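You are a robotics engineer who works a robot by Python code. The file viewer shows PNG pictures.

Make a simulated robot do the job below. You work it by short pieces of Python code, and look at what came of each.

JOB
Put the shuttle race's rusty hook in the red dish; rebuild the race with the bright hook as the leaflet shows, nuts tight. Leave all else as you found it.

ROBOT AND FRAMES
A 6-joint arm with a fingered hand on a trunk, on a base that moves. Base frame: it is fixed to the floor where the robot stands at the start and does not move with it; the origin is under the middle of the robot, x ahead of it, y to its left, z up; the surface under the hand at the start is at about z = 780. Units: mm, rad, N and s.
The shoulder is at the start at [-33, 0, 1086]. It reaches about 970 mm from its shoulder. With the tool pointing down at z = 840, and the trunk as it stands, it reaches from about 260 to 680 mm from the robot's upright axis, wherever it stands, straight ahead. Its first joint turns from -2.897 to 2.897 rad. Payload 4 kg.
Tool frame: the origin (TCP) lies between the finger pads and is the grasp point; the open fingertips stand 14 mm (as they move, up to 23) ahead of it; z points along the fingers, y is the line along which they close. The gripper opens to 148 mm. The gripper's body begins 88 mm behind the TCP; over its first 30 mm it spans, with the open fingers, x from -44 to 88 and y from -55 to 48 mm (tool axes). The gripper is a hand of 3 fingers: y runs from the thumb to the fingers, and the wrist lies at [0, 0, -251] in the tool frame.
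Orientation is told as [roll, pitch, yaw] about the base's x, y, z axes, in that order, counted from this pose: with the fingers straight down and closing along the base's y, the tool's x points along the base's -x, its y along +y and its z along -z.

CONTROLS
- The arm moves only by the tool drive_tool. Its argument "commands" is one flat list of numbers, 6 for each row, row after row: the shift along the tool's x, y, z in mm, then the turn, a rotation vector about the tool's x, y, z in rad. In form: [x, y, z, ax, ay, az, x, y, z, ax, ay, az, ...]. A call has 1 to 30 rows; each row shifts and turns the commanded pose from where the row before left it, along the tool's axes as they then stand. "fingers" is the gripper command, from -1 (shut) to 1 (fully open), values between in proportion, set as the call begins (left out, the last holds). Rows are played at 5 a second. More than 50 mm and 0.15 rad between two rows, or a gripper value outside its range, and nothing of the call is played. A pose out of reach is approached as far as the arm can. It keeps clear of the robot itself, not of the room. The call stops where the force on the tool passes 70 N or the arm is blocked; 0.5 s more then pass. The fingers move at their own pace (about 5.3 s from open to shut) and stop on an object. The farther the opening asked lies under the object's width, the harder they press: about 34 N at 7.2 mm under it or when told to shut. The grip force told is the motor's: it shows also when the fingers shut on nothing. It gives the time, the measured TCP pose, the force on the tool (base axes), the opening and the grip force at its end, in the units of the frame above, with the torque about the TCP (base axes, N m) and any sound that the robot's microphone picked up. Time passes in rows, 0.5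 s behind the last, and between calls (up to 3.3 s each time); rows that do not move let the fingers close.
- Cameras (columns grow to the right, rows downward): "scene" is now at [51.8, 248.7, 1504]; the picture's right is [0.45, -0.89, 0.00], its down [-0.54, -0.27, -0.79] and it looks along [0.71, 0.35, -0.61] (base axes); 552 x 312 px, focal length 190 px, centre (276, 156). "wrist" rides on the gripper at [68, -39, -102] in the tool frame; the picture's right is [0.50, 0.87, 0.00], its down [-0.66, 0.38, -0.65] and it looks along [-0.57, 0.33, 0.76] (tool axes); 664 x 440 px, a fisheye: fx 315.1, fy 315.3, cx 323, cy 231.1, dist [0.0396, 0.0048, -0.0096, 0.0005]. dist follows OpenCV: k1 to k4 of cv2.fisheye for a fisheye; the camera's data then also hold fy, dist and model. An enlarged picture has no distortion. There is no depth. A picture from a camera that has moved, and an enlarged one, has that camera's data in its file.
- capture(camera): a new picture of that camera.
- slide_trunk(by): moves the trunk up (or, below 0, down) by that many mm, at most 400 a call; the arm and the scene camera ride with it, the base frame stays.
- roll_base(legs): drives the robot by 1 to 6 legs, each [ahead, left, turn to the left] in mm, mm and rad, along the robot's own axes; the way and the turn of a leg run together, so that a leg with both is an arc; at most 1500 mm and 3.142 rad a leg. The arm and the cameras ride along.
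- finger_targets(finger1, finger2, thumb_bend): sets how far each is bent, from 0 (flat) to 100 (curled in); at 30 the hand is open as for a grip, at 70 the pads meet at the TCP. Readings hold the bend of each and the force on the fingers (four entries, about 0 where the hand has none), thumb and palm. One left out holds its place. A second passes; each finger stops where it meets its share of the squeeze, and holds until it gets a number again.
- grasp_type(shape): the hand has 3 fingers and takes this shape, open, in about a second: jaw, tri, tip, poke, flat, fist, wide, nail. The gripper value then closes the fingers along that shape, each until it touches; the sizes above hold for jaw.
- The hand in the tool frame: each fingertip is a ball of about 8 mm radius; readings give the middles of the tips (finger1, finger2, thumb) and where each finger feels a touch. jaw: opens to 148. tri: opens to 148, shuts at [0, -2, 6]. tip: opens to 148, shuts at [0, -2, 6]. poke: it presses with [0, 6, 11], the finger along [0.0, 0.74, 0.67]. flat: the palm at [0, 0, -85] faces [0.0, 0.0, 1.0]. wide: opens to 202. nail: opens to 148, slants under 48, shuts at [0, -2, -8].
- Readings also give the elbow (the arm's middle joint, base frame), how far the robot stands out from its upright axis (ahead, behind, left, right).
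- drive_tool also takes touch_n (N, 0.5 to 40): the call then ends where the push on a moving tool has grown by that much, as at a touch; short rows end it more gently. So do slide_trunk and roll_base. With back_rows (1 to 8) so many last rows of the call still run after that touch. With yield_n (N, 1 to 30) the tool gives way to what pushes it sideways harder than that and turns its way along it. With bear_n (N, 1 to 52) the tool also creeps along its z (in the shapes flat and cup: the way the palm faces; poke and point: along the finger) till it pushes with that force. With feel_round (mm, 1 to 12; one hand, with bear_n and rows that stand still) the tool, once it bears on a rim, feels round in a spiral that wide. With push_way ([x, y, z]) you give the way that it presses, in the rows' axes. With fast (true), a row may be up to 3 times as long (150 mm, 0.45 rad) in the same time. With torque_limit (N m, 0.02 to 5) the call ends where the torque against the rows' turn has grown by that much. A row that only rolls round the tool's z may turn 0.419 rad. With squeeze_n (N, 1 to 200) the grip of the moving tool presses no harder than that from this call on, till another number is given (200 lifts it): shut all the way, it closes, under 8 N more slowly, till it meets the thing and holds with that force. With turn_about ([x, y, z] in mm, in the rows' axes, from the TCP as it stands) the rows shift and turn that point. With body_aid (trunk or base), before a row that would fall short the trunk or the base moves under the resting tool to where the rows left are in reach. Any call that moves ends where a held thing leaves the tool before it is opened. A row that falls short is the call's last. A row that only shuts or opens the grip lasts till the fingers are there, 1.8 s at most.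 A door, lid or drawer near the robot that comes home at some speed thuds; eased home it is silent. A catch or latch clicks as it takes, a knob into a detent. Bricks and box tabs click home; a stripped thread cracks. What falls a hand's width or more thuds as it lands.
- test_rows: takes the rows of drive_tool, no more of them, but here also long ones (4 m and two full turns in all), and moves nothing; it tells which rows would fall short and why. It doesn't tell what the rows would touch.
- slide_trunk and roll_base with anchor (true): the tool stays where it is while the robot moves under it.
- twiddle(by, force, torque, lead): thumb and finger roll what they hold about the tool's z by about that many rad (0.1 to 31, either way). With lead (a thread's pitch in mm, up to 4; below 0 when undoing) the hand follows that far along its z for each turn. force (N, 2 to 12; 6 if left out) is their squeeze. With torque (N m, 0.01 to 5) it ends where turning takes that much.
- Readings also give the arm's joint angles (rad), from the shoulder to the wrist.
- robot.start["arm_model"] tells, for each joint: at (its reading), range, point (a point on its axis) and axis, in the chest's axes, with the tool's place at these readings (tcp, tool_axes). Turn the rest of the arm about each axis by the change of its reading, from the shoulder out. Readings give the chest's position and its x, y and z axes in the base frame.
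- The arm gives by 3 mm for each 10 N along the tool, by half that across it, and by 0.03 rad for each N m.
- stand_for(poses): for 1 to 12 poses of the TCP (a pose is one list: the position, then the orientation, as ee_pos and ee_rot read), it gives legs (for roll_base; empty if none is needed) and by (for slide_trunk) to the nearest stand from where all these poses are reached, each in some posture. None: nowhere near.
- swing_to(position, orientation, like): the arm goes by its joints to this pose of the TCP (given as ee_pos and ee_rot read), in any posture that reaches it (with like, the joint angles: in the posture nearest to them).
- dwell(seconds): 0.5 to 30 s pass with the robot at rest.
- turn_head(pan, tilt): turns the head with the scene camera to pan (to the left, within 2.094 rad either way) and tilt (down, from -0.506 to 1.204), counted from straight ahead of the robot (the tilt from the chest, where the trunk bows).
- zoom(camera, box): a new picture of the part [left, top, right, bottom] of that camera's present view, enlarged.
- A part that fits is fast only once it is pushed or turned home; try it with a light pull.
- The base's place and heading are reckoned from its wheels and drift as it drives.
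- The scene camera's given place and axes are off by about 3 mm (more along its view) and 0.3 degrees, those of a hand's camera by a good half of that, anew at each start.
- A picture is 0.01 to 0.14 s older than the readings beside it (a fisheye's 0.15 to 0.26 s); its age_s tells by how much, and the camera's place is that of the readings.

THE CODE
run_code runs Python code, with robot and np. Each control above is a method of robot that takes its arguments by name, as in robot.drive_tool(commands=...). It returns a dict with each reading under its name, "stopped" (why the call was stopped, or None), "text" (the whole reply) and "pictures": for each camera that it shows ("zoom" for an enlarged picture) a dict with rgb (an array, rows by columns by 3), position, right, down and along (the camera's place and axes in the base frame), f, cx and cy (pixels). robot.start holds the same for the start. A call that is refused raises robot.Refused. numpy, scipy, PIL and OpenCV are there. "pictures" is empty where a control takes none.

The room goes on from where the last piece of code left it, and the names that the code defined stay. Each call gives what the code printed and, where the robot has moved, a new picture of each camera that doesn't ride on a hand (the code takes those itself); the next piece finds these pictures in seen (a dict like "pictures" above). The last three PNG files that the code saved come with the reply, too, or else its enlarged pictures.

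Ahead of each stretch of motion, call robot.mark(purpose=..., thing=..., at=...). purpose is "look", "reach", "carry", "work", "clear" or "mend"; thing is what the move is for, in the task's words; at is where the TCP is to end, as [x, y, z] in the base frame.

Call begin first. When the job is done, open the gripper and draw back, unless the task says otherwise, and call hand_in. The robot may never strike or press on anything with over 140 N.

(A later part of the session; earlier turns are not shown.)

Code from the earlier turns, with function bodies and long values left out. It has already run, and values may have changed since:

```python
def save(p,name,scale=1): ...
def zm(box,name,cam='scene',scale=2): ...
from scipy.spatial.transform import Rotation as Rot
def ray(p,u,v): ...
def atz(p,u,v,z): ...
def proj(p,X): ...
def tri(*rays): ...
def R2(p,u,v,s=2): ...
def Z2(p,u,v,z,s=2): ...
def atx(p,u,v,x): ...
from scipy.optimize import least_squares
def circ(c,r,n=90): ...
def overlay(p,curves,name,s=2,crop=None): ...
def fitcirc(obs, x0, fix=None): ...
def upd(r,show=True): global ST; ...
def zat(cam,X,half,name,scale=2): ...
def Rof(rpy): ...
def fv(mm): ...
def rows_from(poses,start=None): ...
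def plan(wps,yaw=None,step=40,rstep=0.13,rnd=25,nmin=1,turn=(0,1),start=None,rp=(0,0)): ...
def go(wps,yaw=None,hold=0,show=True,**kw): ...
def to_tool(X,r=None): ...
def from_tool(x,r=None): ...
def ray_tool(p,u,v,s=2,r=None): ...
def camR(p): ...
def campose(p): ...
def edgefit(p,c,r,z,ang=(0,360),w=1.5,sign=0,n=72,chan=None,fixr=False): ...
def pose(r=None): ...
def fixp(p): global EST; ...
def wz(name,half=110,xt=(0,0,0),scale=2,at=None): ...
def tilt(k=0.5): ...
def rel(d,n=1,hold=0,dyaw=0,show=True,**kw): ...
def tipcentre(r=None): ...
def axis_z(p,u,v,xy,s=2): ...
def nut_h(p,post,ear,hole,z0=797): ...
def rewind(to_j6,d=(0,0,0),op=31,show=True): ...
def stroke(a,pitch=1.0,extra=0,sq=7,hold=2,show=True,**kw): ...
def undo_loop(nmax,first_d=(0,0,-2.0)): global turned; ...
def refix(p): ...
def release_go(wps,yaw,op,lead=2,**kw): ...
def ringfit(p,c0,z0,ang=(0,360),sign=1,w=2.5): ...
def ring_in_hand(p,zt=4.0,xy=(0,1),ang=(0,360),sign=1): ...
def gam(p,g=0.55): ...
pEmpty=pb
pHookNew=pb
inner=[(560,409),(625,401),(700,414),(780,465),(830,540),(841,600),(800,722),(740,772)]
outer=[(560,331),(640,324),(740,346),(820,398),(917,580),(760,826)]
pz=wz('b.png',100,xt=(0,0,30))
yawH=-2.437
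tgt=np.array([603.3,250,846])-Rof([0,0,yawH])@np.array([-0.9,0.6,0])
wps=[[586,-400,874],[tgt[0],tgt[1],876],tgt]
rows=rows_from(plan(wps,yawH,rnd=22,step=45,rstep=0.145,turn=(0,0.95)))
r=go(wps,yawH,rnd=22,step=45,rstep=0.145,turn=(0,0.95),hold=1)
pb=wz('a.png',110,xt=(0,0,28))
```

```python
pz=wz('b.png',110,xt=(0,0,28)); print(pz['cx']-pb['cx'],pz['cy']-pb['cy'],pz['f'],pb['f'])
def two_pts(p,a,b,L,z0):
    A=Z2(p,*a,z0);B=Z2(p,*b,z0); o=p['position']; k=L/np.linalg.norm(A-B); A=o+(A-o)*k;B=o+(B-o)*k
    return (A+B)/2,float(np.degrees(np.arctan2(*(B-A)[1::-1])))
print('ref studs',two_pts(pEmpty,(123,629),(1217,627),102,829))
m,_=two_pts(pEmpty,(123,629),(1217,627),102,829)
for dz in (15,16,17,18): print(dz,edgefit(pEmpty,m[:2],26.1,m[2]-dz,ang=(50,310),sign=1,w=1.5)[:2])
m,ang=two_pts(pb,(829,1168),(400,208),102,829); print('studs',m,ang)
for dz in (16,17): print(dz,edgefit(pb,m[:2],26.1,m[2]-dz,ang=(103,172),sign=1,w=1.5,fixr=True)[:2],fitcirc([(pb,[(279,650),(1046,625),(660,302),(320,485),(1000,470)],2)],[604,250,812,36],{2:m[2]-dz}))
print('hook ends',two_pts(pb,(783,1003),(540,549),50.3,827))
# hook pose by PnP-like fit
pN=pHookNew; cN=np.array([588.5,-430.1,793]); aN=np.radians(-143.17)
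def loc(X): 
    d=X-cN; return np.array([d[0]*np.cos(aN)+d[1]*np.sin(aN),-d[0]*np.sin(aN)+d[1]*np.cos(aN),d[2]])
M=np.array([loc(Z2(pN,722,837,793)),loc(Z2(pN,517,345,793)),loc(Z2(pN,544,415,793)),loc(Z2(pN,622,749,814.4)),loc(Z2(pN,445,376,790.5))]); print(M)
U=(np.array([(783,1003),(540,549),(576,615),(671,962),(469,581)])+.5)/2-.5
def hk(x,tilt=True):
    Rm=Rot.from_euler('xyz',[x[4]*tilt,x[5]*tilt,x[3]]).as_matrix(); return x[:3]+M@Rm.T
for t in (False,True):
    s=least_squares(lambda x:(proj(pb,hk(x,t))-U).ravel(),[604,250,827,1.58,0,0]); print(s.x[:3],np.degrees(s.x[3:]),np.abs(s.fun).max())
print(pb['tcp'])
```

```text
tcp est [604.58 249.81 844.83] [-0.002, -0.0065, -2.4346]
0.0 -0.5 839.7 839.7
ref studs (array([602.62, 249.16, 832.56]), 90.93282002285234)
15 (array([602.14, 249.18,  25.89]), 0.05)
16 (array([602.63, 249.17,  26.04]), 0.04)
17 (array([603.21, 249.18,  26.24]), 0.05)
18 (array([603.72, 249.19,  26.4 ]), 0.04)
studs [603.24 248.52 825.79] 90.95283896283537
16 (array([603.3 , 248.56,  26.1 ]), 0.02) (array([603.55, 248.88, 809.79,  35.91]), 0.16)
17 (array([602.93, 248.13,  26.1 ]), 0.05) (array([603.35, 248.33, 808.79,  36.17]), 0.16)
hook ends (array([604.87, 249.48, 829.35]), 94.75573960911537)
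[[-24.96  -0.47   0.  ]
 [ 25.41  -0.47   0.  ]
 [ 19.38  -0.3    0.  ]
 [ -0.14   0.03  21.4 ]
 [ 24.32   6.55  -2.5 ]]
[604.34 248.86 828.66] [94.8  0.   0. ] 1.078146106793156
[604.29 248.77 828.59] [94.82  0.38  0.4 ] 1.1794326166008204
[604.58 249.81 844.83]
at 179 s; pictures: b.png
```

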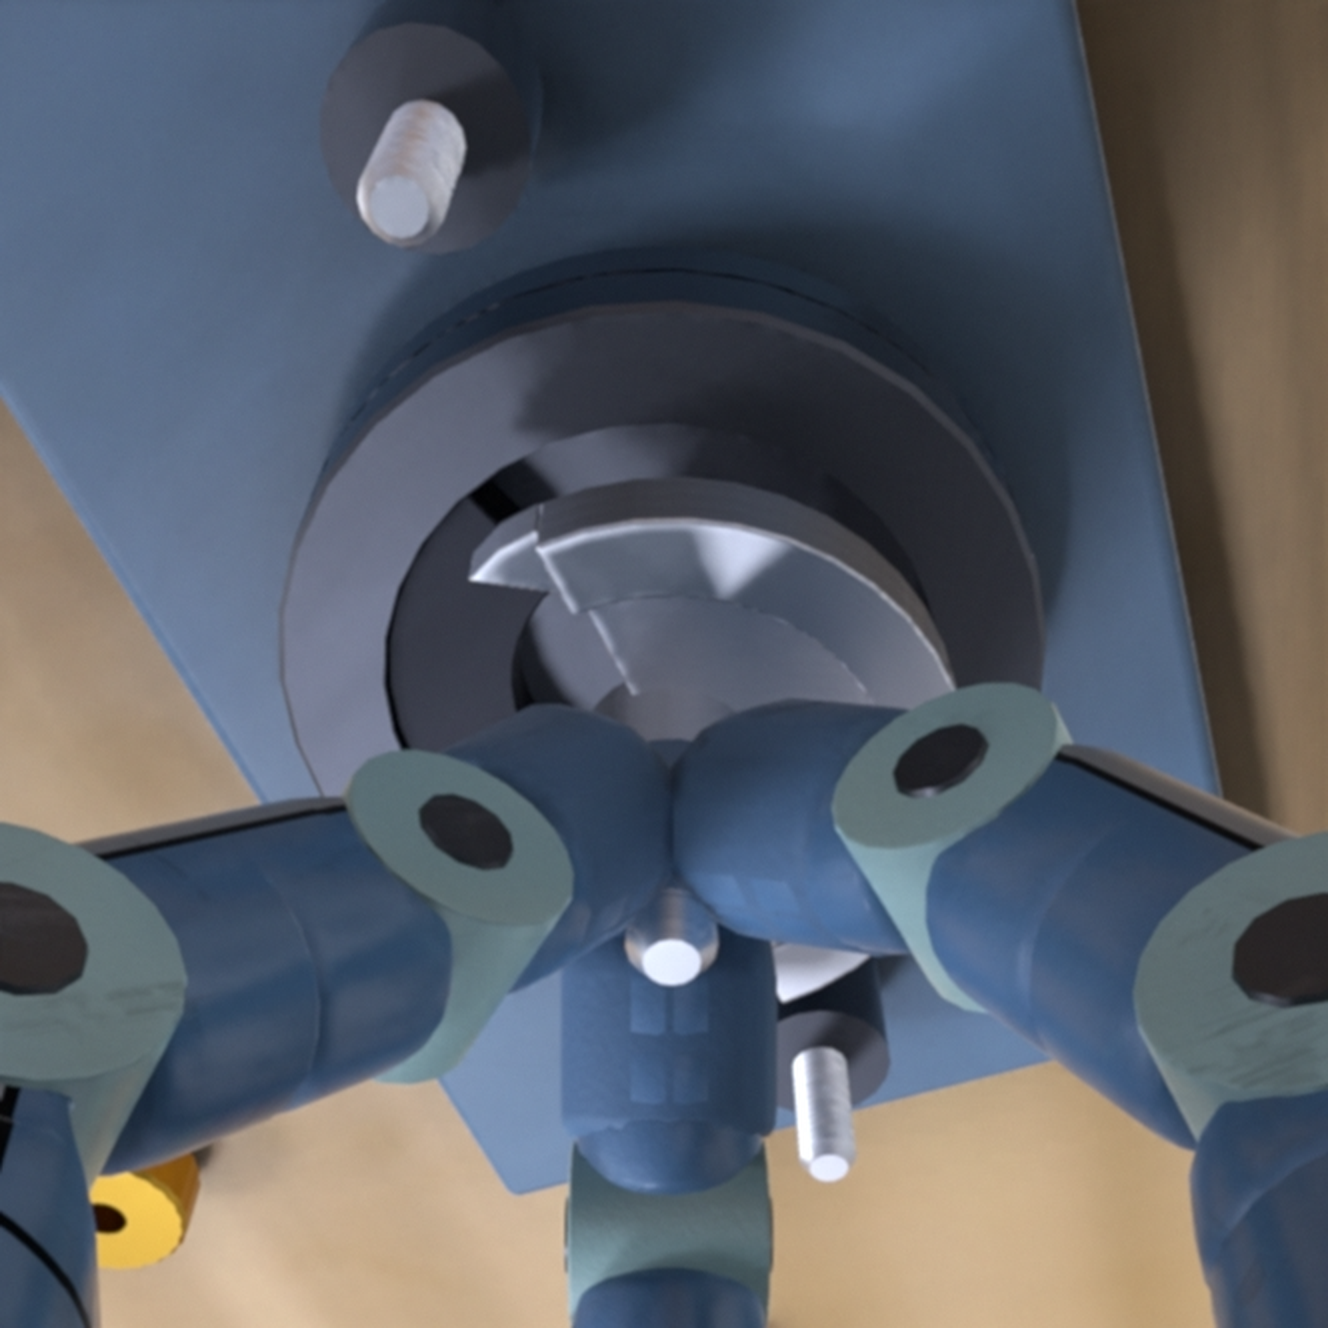

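```python
r=rel([-1.3,-0.3,-8.5],n=3,dyaw=np.radians(-3.85),hold=2)
pb=wz('a.png',120,xt=(0,0,22))
pa=zat('scene',[604,248,820],26,'c.png')
```

```text
t 179.6 pos [602.8, 250.7, 836.7] rot [-0.003, -0.004, -2.501] F [-0.3, 0.9, 1.8] T [-0.01, -0.05, 0.02] open 3.3 grip 8.5 ff [9.2, 9.0, 0.0, 0.1, 8.5, 0.0] stopped None
   > mean force: [-0.49, -0.4, 1.62]
   > touch: [[1.1, 2.9, 7.1], [-3.3, 2.4, 4.5], [-0.8, -3.0, 5.6]]
   > joints allow a turn about the tool's z of: [1.396, -4.363]
tcp est [603.13 250.86 836.45] [-0.0014, -0.0052, -2.5019]
at 180 s; pictures: scene, a.png, c.png
```

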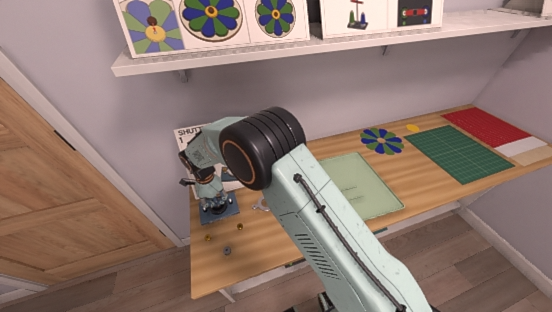

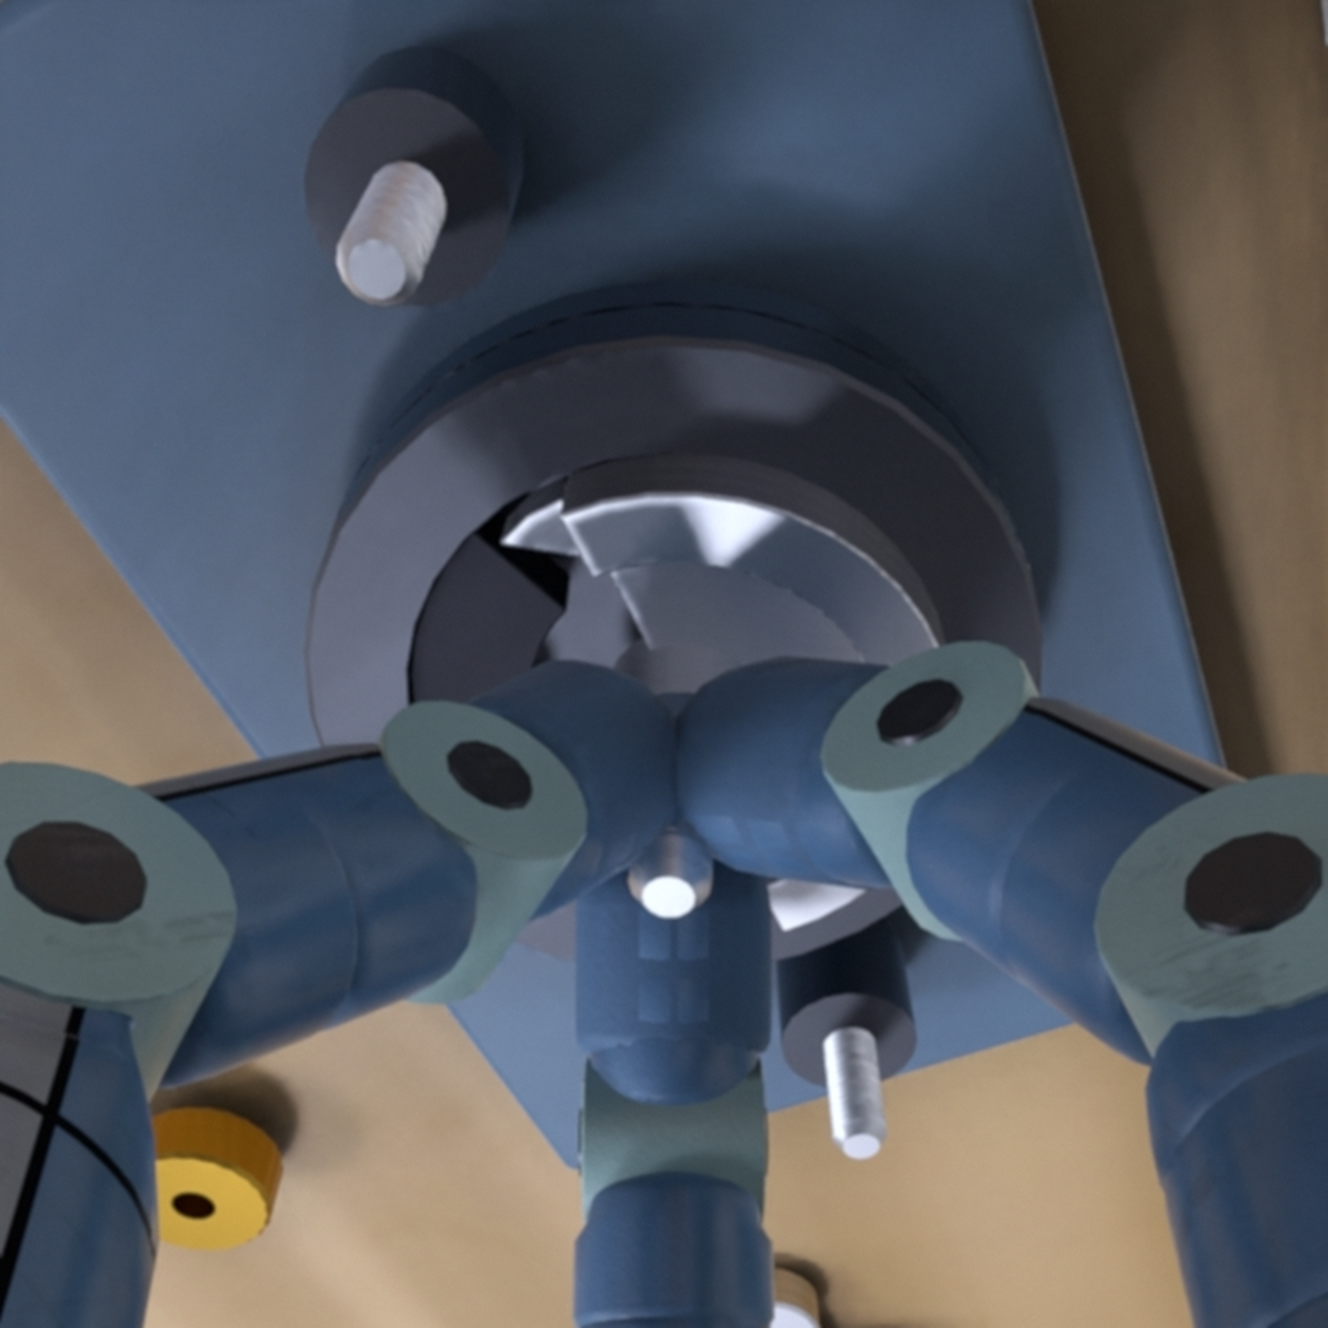

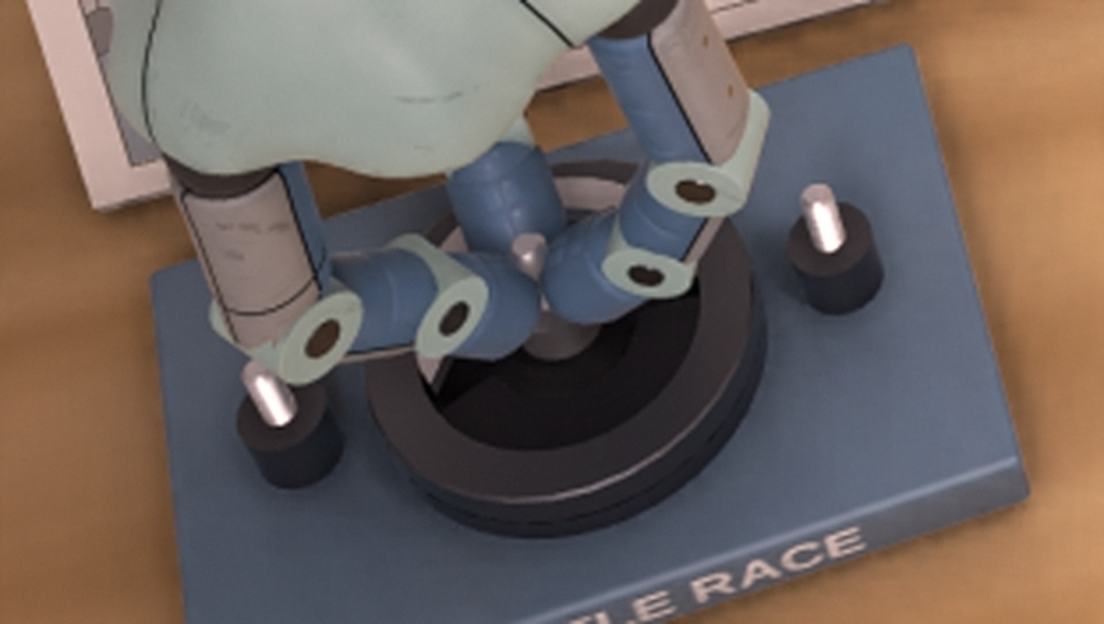

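```python
m,ang=two_pts(pb,(861,1146),(378,269),102,829); print('studs',m,ang)
for dz in (15,16,17): print(dz,edgefit(pb,m[:2],26.1,m[2]-dz,ang=(103,155),sign=1,w=1.5,fixr=True)[:2],fitcirc([(pb,[(306,670),(1042,655),(680,337),(340,530),(1000,505)],2)],[604,250,812,36],{2:m[2]-dz}))
def hookfit(p,pts,x0=(604,250,820,1.58,0,0),idx=None):
    U=(np.array(pts)+.5)/2-.5; idx=idx or list(range(len(pts)))
    for t in (False,True):
        s=least_squares(lambda x:(proj(p,hk(x,t)[idx])-U).ravel(),x0); print(s.x[:3],np.degrees(s.x[3:]),np.abs(s.fun).max(),'pin dir',Rot.from_euler('xyz',[s.x[4]*t,s.x[5]*t,s.x[3]]).as_matrix()[:,2])
    return s.x
xh=hookfit(pb,[(785,930),(562,514),(597,575),(669,897),(501,544)])
pz=wz('b.png',55,at=[606,266,815]); save(gam(pz,0.6),'b.png',2)
```

```text
studs [602.52 249.86 828.94] 90.72472640023148
15 (array([602.84, 250.2 ,  26.1 ]), 0.03) (array([603.04, 250.75, 813.94,  35.35]), 0.14)
16 (array([602.55, 249.85,  26.1 ]), 0.03) (array([602.78, 250.17, 812.94,  35.63]), 0.14)
17 (array([602.18, 249.47,  26.1 ]), 0.03) (array([602.53, 249.58, 811.94,  35.91]), 0.14)
[603.34 250.39 821.18] [90.38  0.    0.  ] 5.295788861506708 pin dir [0. 0. 1.]
[603.57 250.1  820.81] [91.17 -3.2   0.54] 1.575537445573957 pin dir [-0.06  0.01  1.  ]
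tcp est [603.13 250.86 836.45] [-0.0014, -0.0052, -2.5019]
at 180 s; pictures: b.png
```

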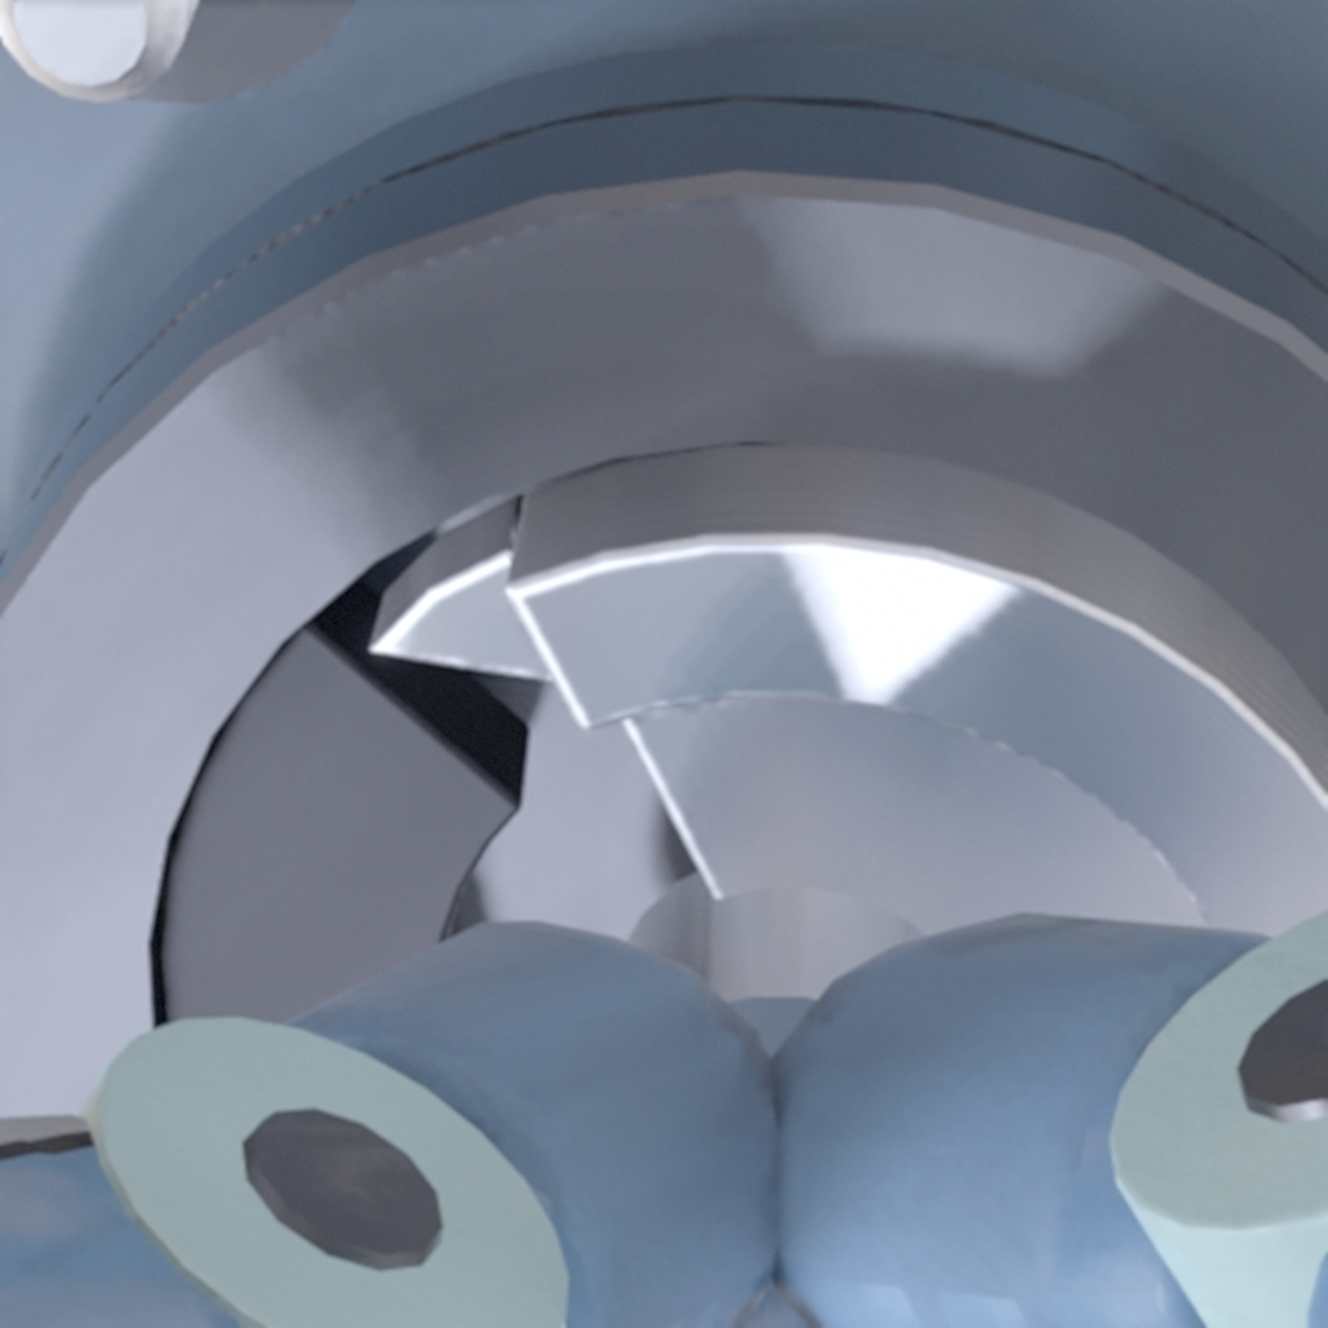

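```python
r=upd(robot.drive_tool(commands=[float(v) for v in [*(pose()[1].T@np.array([-0.2,0,1.6])),0,0,0,*(pose()[1].T@np.array([-1.2,-0.3,0.2])),0,0,0]]+[0]*12))
pb=wz('a.png',120,xt=(0,0,22))
```

```text
t 180.5 pos [603.5, 249.9, 837.4] rot [-0.003, -0.004, -2.501] F [0.2, 0.4, 0.4] T [-0.01, 0.04, 0.02] open 3.4 grip 8.6 ff [7.0, 8.6, 0.1, 0.0, 8.1, 0.1] stopped None
   > mean force: [-0.11, 0.19, -0.58]
   > touch: [[2.4, 2.8, 6.0], [-4.5, 1.8, 5.2], [-0.8, -3.3, 4.2]]
   > joints allow a turn about the tool's z of: [1.396, -4.363]
tcp est [603.33 249.91 838.33] [-0.0016, -0.0062, -2.5007]
at 181 s; pictures: scene, a.png
```

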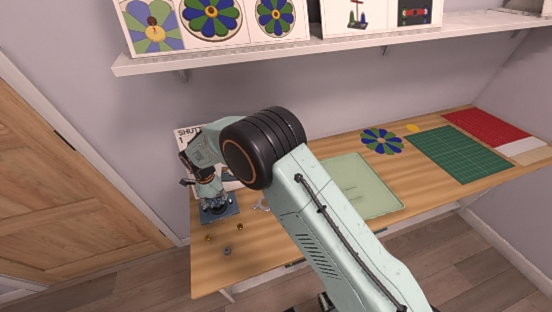

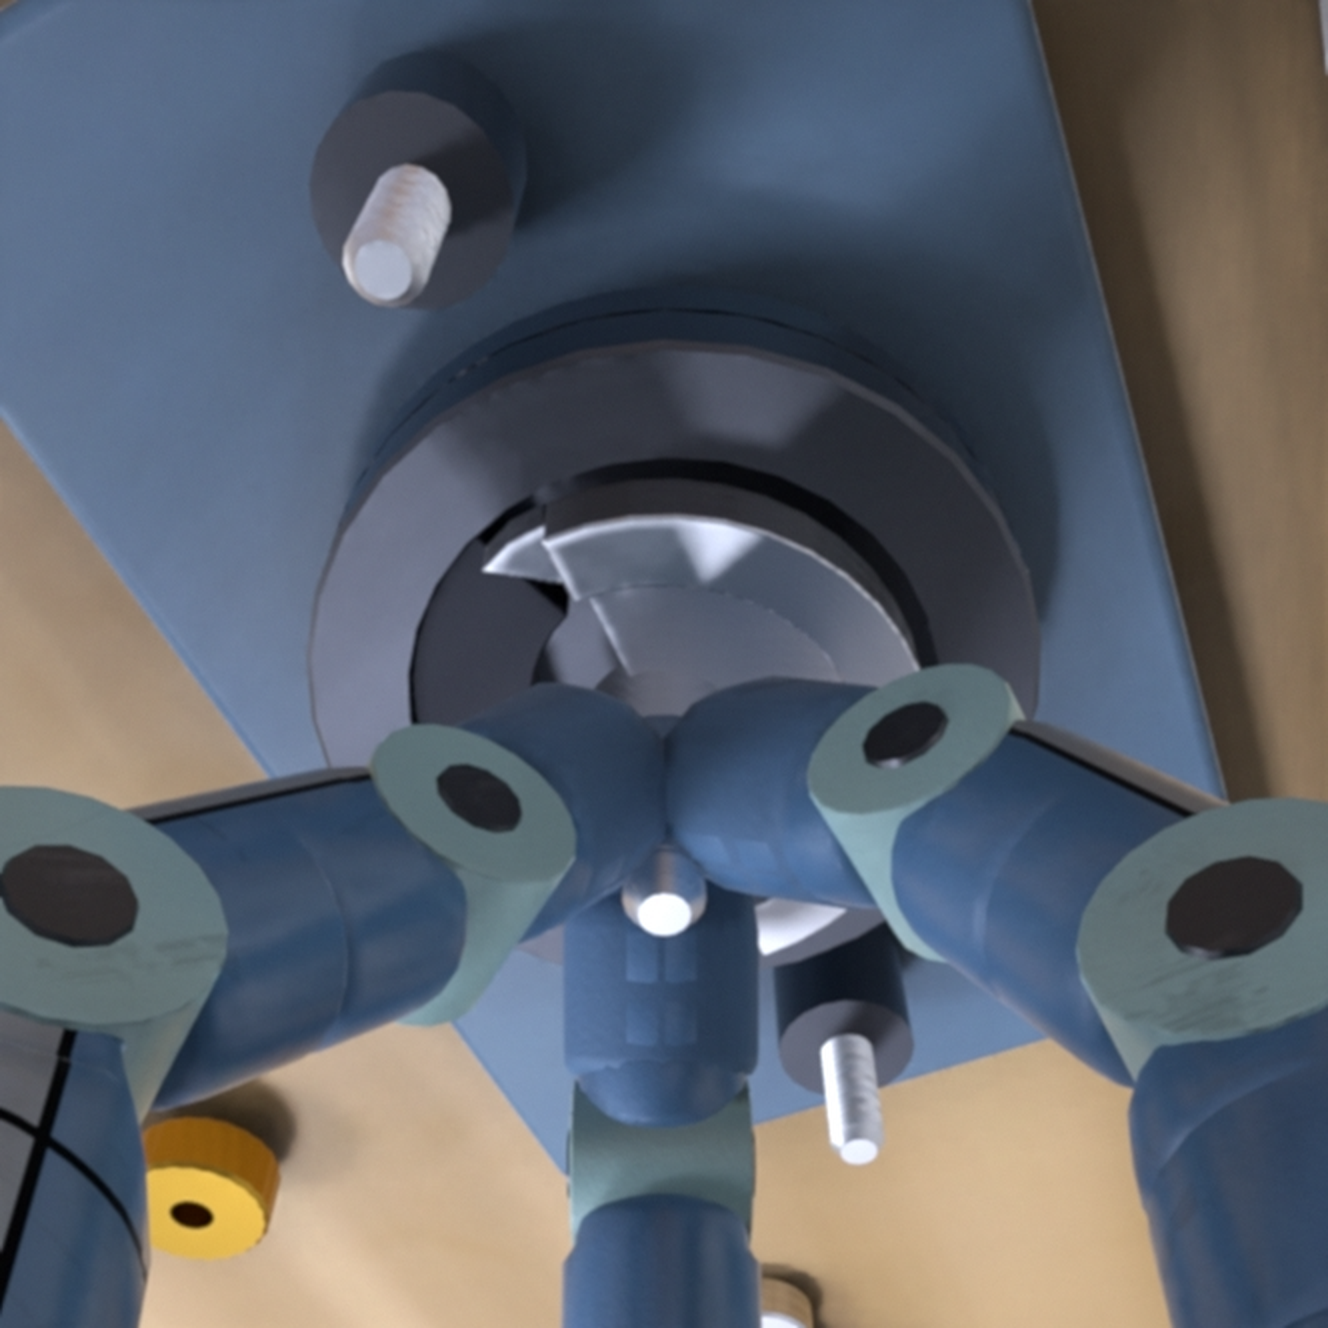

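```python
m,ang=two_pts(pb,(858,1151),(384,269),102,829); print('studs',m,ang)
for dz in (16,): print(dz,edgefit(pb,m[:2],26.1,m[2]-dz,ang=(0,80,103,155),sign=1,w=0.7,fixr=False)[:2])
xh=hookfit(pb,[(765,955),(545,540),(579,600),(664,914),(482,572)])
```

```text
studs [604.17 249.7  829.45] 90.73306792926171
16 (array([604.14, 249.68,  26.02]), 0.03)
[603.02 249.27 822.43] [90.86  0.    0.  ] 1.6649474119326442 pin dir [0. 0. 1.]
[602.87 249.03 822.24] [90.96  0.74  1.06] 1.4482384724933581 pin dir [0.01 0.02 1.  ]
at 181 s; pictures: none, as the robot has not moved
```

```python
R=pose()[1]
rows=[*(R.T@np.array([0.55,0.35,-0.7])),0,0,0]+[*(R.T@np.array([0,0,-1.2])),0,0,0]*9
r=upd(robot.drive_tool(commands=[float(v) for v in rows],touch_n=2.2))
pb=wz('a.png',120,xt=(0,0,18))
pa=zat('scene',[604,248,820],26,'c.png')
```

```text
t 183.0 pos [602.6, 251.2, 830.3] rot [-0.003, -0.004, -2.501] F [0.0, -0.5, -0.4] T [0.02, 0.01, -0.03] open 3.3 grip 8.8 ff [7.5, 9.0, 0.0, 0.0, 8.5, 0.1] stopped stopped in row 10: the force on the tool changed by as much as was asked; the commanded pose now lies on the row's line, as far along as the tool got
   > touch: [[2.6, 1.4, 5.4], [-3.4, 3.3, 5.0], [-1.2, -2.9, 5.1]]
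   > joints allow a turn about the tool's z of: [1.396, -4.363]
   > stopped in row 10: the force on the tool changed by as much as was asked; the commanded pose now lies on the row's line, as far along as the tool got
tcp est [602.79 250.45 829.95] [-0.0004, -0.0048, -2.5002]
at 183 s; pictures: scene, a.png, c.png
```

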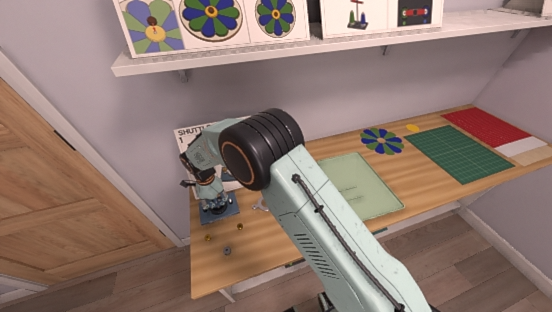

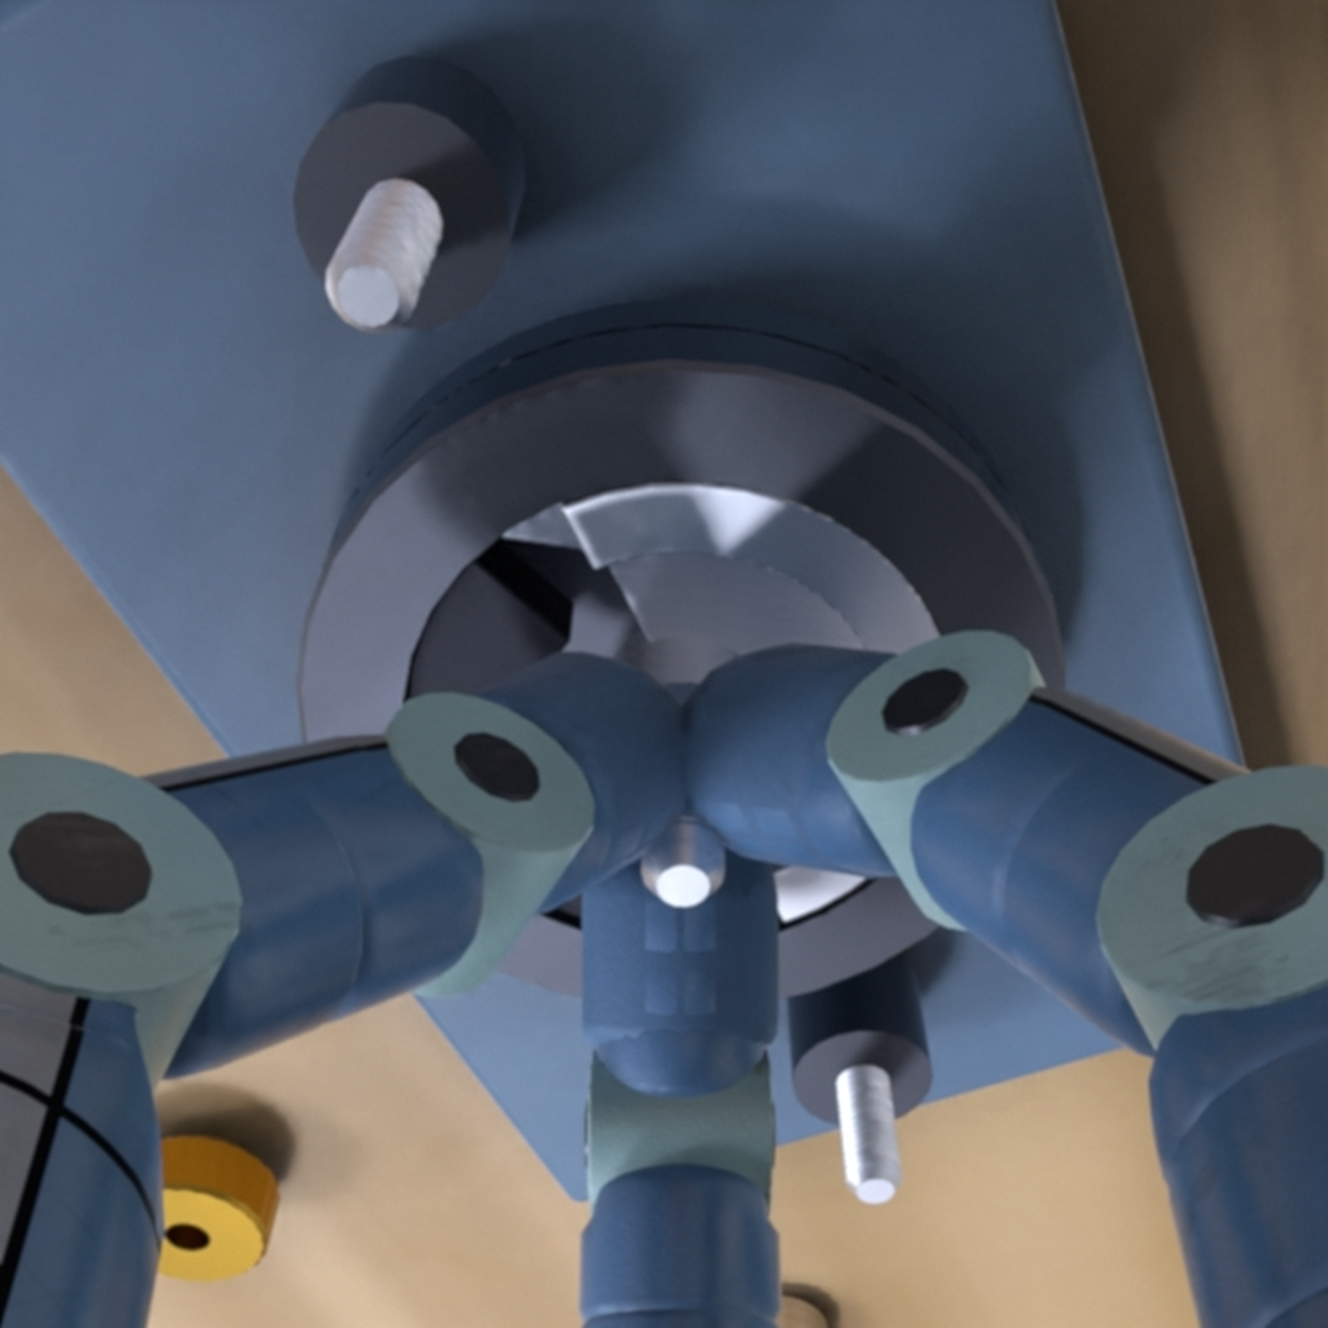

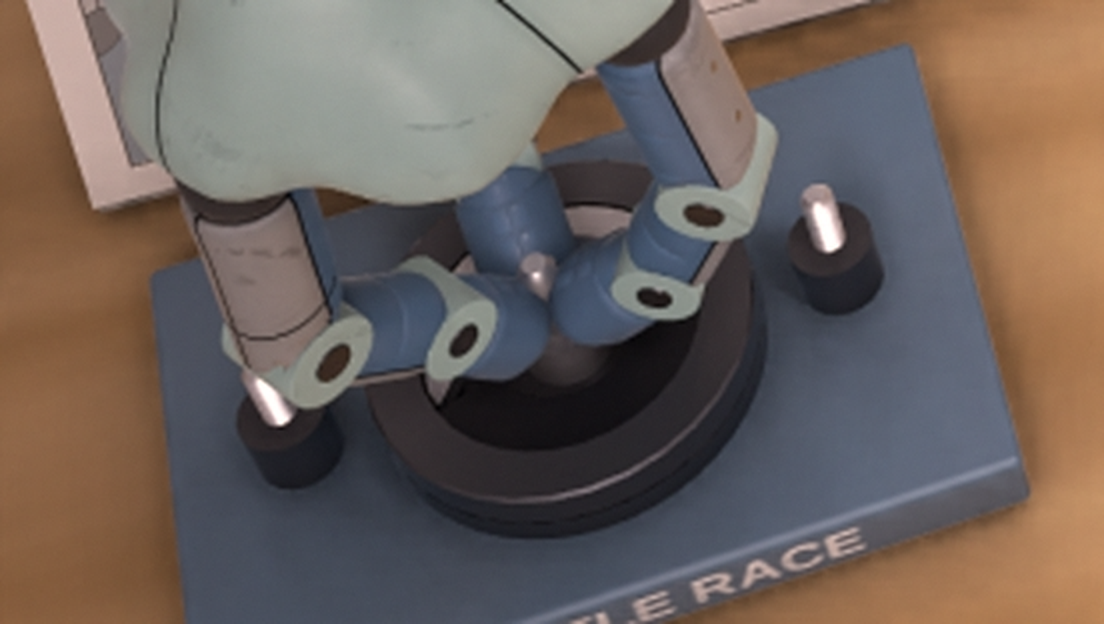

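```python
m,ang=two_pts(pb,(875,1190),(367,296),102,829); print('studs',m,ang,'housing top',m[2]-16)
xh=hookfit(pb,[(785,923),(563,506),(597,568),(683,886)])
assert abs(xh[2]-(m[2]-16))<2
robot.mark(purpose='clear',thing='bright hook',at=[603,250,862])
r=upd(robot.drive_tool(commands=[0]*6+[0,0,-5,0,0,0, 0,0,-12,0,0,0, 0,0,-13,0,0,0],fingers=fv(24)))
robot.mark(purpose='reach',thing='ring of the shuttle race',at=[562,61,795])
r=go([[564,70,862],[562,61,818]],-1.556,rnd=40,step=30,fingers=fv(90),hold=2)
pb=wz('a.png',170,xt=(0,0,25))
pa=zat('scene',[604,248,815],26,'c.png')
```

```text
studs [602.16 249.43 829.8 ] 90.89103933668271 housing top 813.8038652730147
[602.75 250.08 814.76] [90.79  0.    0.  ] 1.0998602516958726 pin dir [0. 0. 1.]
[602.69 249.94 814.63] [90.87  0.1   0.4 ] 1.1042766255778247 pin dir [0.   0.01 1.  ]
t 185.1 pos [604.3, 250.3, 858.5] rot [-0.003, -0.004, -2.501] F [-0.2, 1.0, 0.6] T [0.0, -0.01, -0.03] open 24.7 grip 0.0 ff [0.0, 0.1, 0.0, 0.0, 0.1, 0.0] stopped None
   > joints allow a turn about the tool's z of: [1.396, -4.363]
t 187.8 pos [561.0, 62.0, 819.2] rot [-0.002, 0.003, -1.556] F [-0.3, 0.0, -0.1] T [0.01, -0.02, 0.03] open 89.2 grip 0.1 ff [0.0, 0.1, 0.1, 0.0, 0.0, 0.0] stopped None
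   > mean force: [0.07, -0.44, -0.06]
   > joints allow a turn about the tool's z of: [2.793, -3.142]
tcp est [561.27  61.42 819.97] [0.0004, 0.0012, -1.5552]
at 188 s; pictures: scene, a.png, c.png
```

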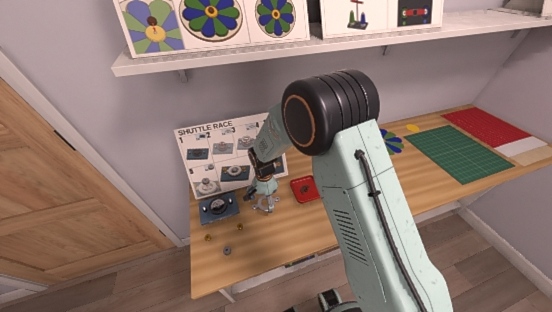

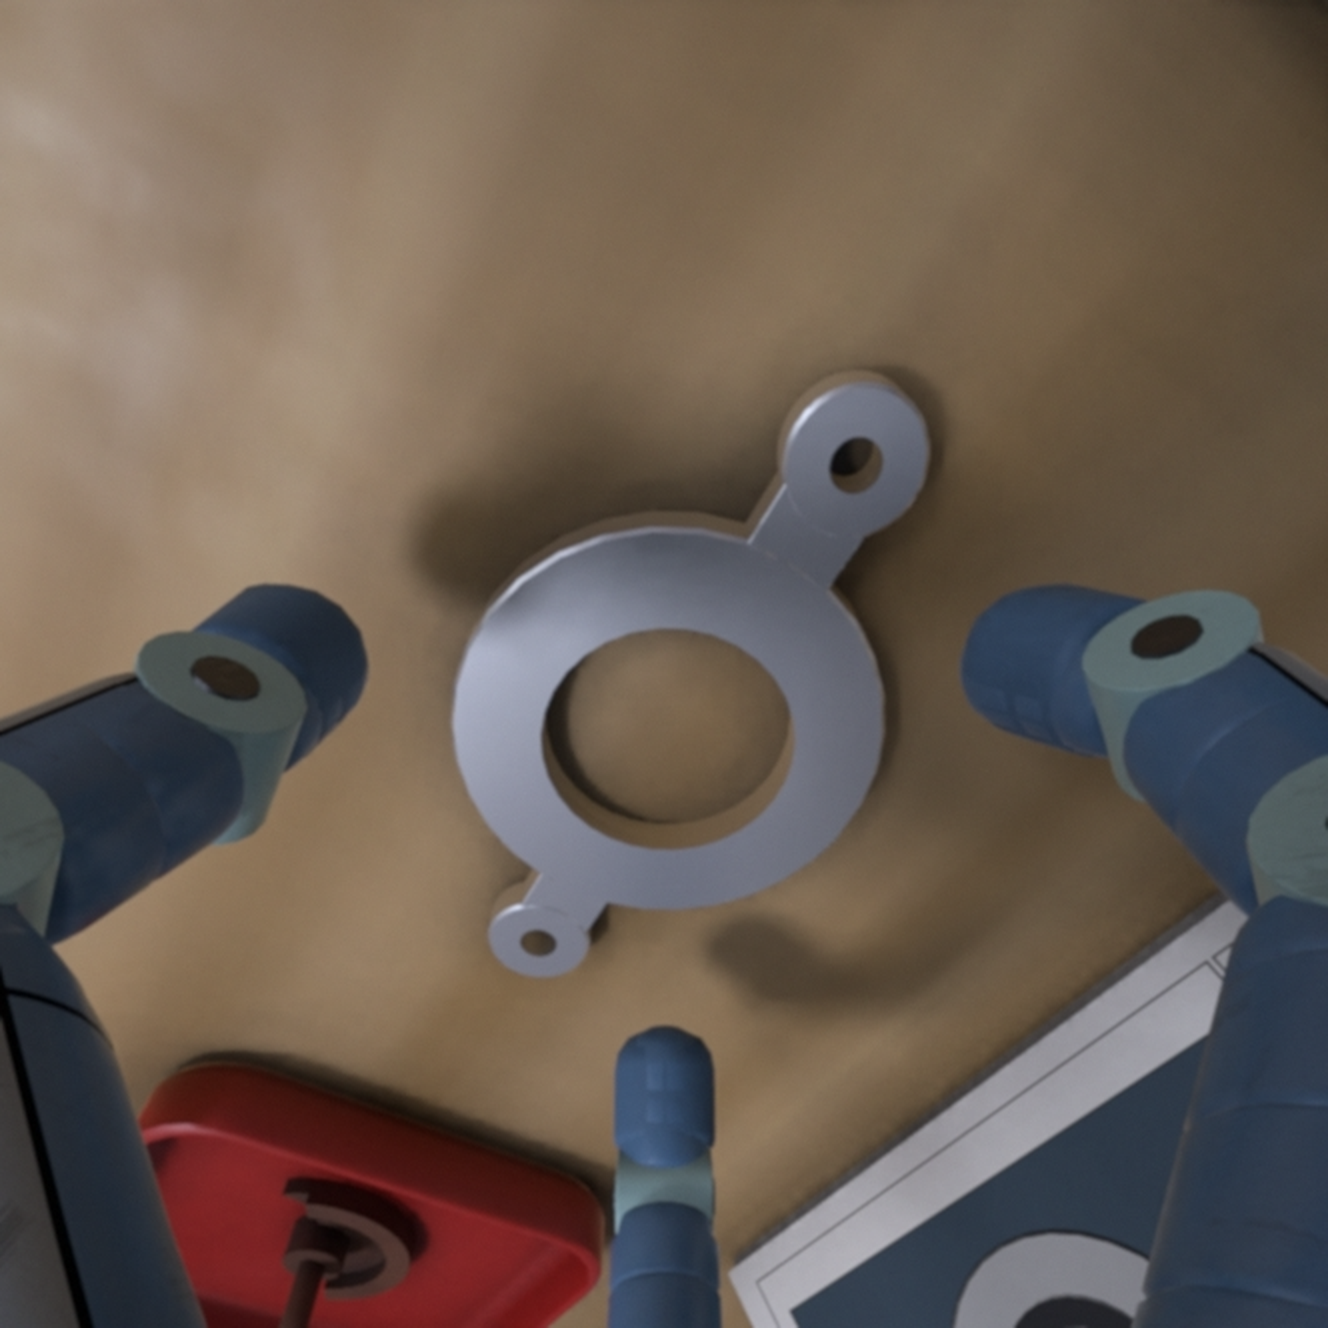

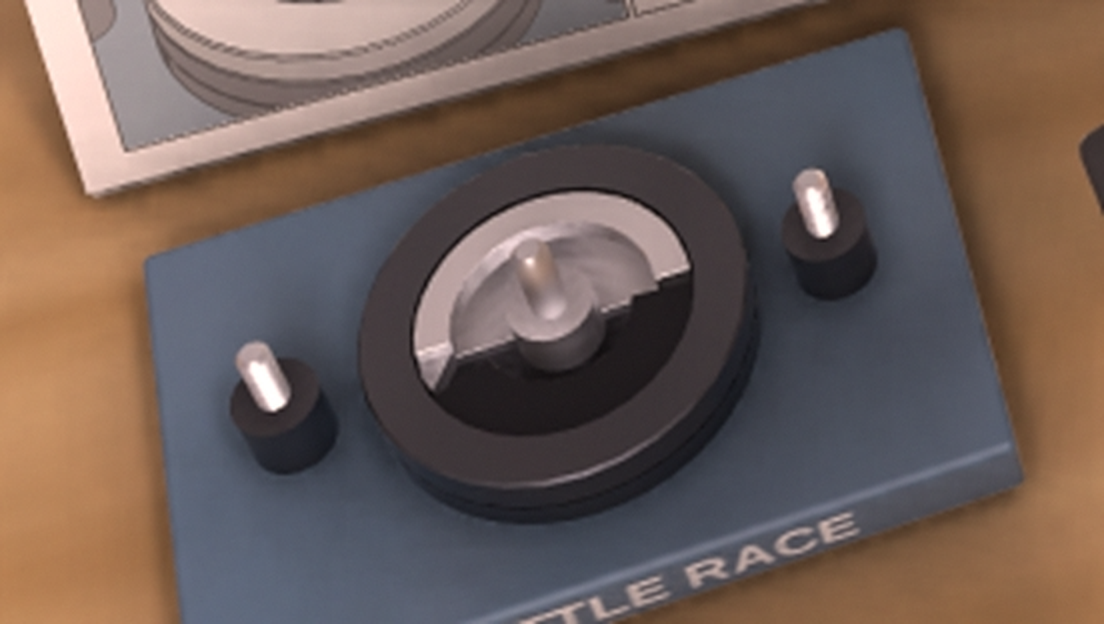

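```python
pRaceNew=pa
m,ang=two_pts(pb,(538,943),(856,465),102,789); print('ring',m,ang)
r=go([[m[0],m[1],m[2]+9.5]],-1.556+np.radians(ang-90.85),step=10,rp=(0,0),fingers=fv(84))
r=upd(robot.drive_tool(commands=[0,0,1.2,0,0,0]*7,touch_n=3))
r=upd(robot.drive_tool(commands=[0]*6*3,fingers=-1,squeeze_n=8,bear_n=3)); print(r['fingertips'],tipcentre())
pb=wz('a.png',170,xt=(0,0,10))
```

```text
ring [562.14  60.83 789.52] 91.00611150732361
t 188.8 pos [560.6, 59.7, 799.1] rot [-0.002, 0.003, -1.556] F [0.4, 0.6, -0.3] T [0.02, 0.0, -0.04] open 84.0 grip 0.1 ff [0.0, 0.0, 0.0, 0.0, 0.0, 0.0] stopped None
   > joints allow a turn about the tool's z of: [2.793, -3.142]
t 190.5 pos [561.3, 60.4, 795.3] rot [0.0, 0.003, -1.556] F [0.3, -0.4, 1.8] T [0.04, -0.01, -0.02] open 84.0 grip 0.0 ff [0.8, 0.0, 0.1, 0.0, 0.0, 0.1] stopped stopped in row 6: the force on the tool changed by as much as was asked; the commanded pose now lies on the row's line, as far along as the tool got
   > touch: [[43.8, 26.0, 14.8], -, -]
   > joints allow a turn about the tool's z of: [2.793, -3.142]
   > stopped in row 6: the force on the tool changed by as much as was asked; the commanded pose now lies on the row's line, as far along as the tool got
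t 192.5 pos [561.4, 60.6, 795.3] rot [0.0, 0.003, -1.556] F [1.0, 0.2, 2.8] T [0.02, -0.03, 0.04] open 65.5 grip 8.3 ff [7.1, 7.2, 0.0, 0.1, 7.1, 0.0] stopped None
   > mean force: [0.22, -0.15, 3.14]
   > touch: [[31.8, 17.1, 7.8], [-31.9, 17.6, 6.8], [0.3, -34.6, 7.9]]
   > joints allow a turn about the tool's z of: [2.793, -3.142]
[[35.9, 20.4, 6.1], [-35.6, 21.4, 5.7], [0.6, -40.3, 5.5]] [-0.13  0.74 41.05]
tcp est [561.43  60.2  794.88] [0.0, 0.002, -1.5558]
at 193 s; pictures: scene, a.png
```

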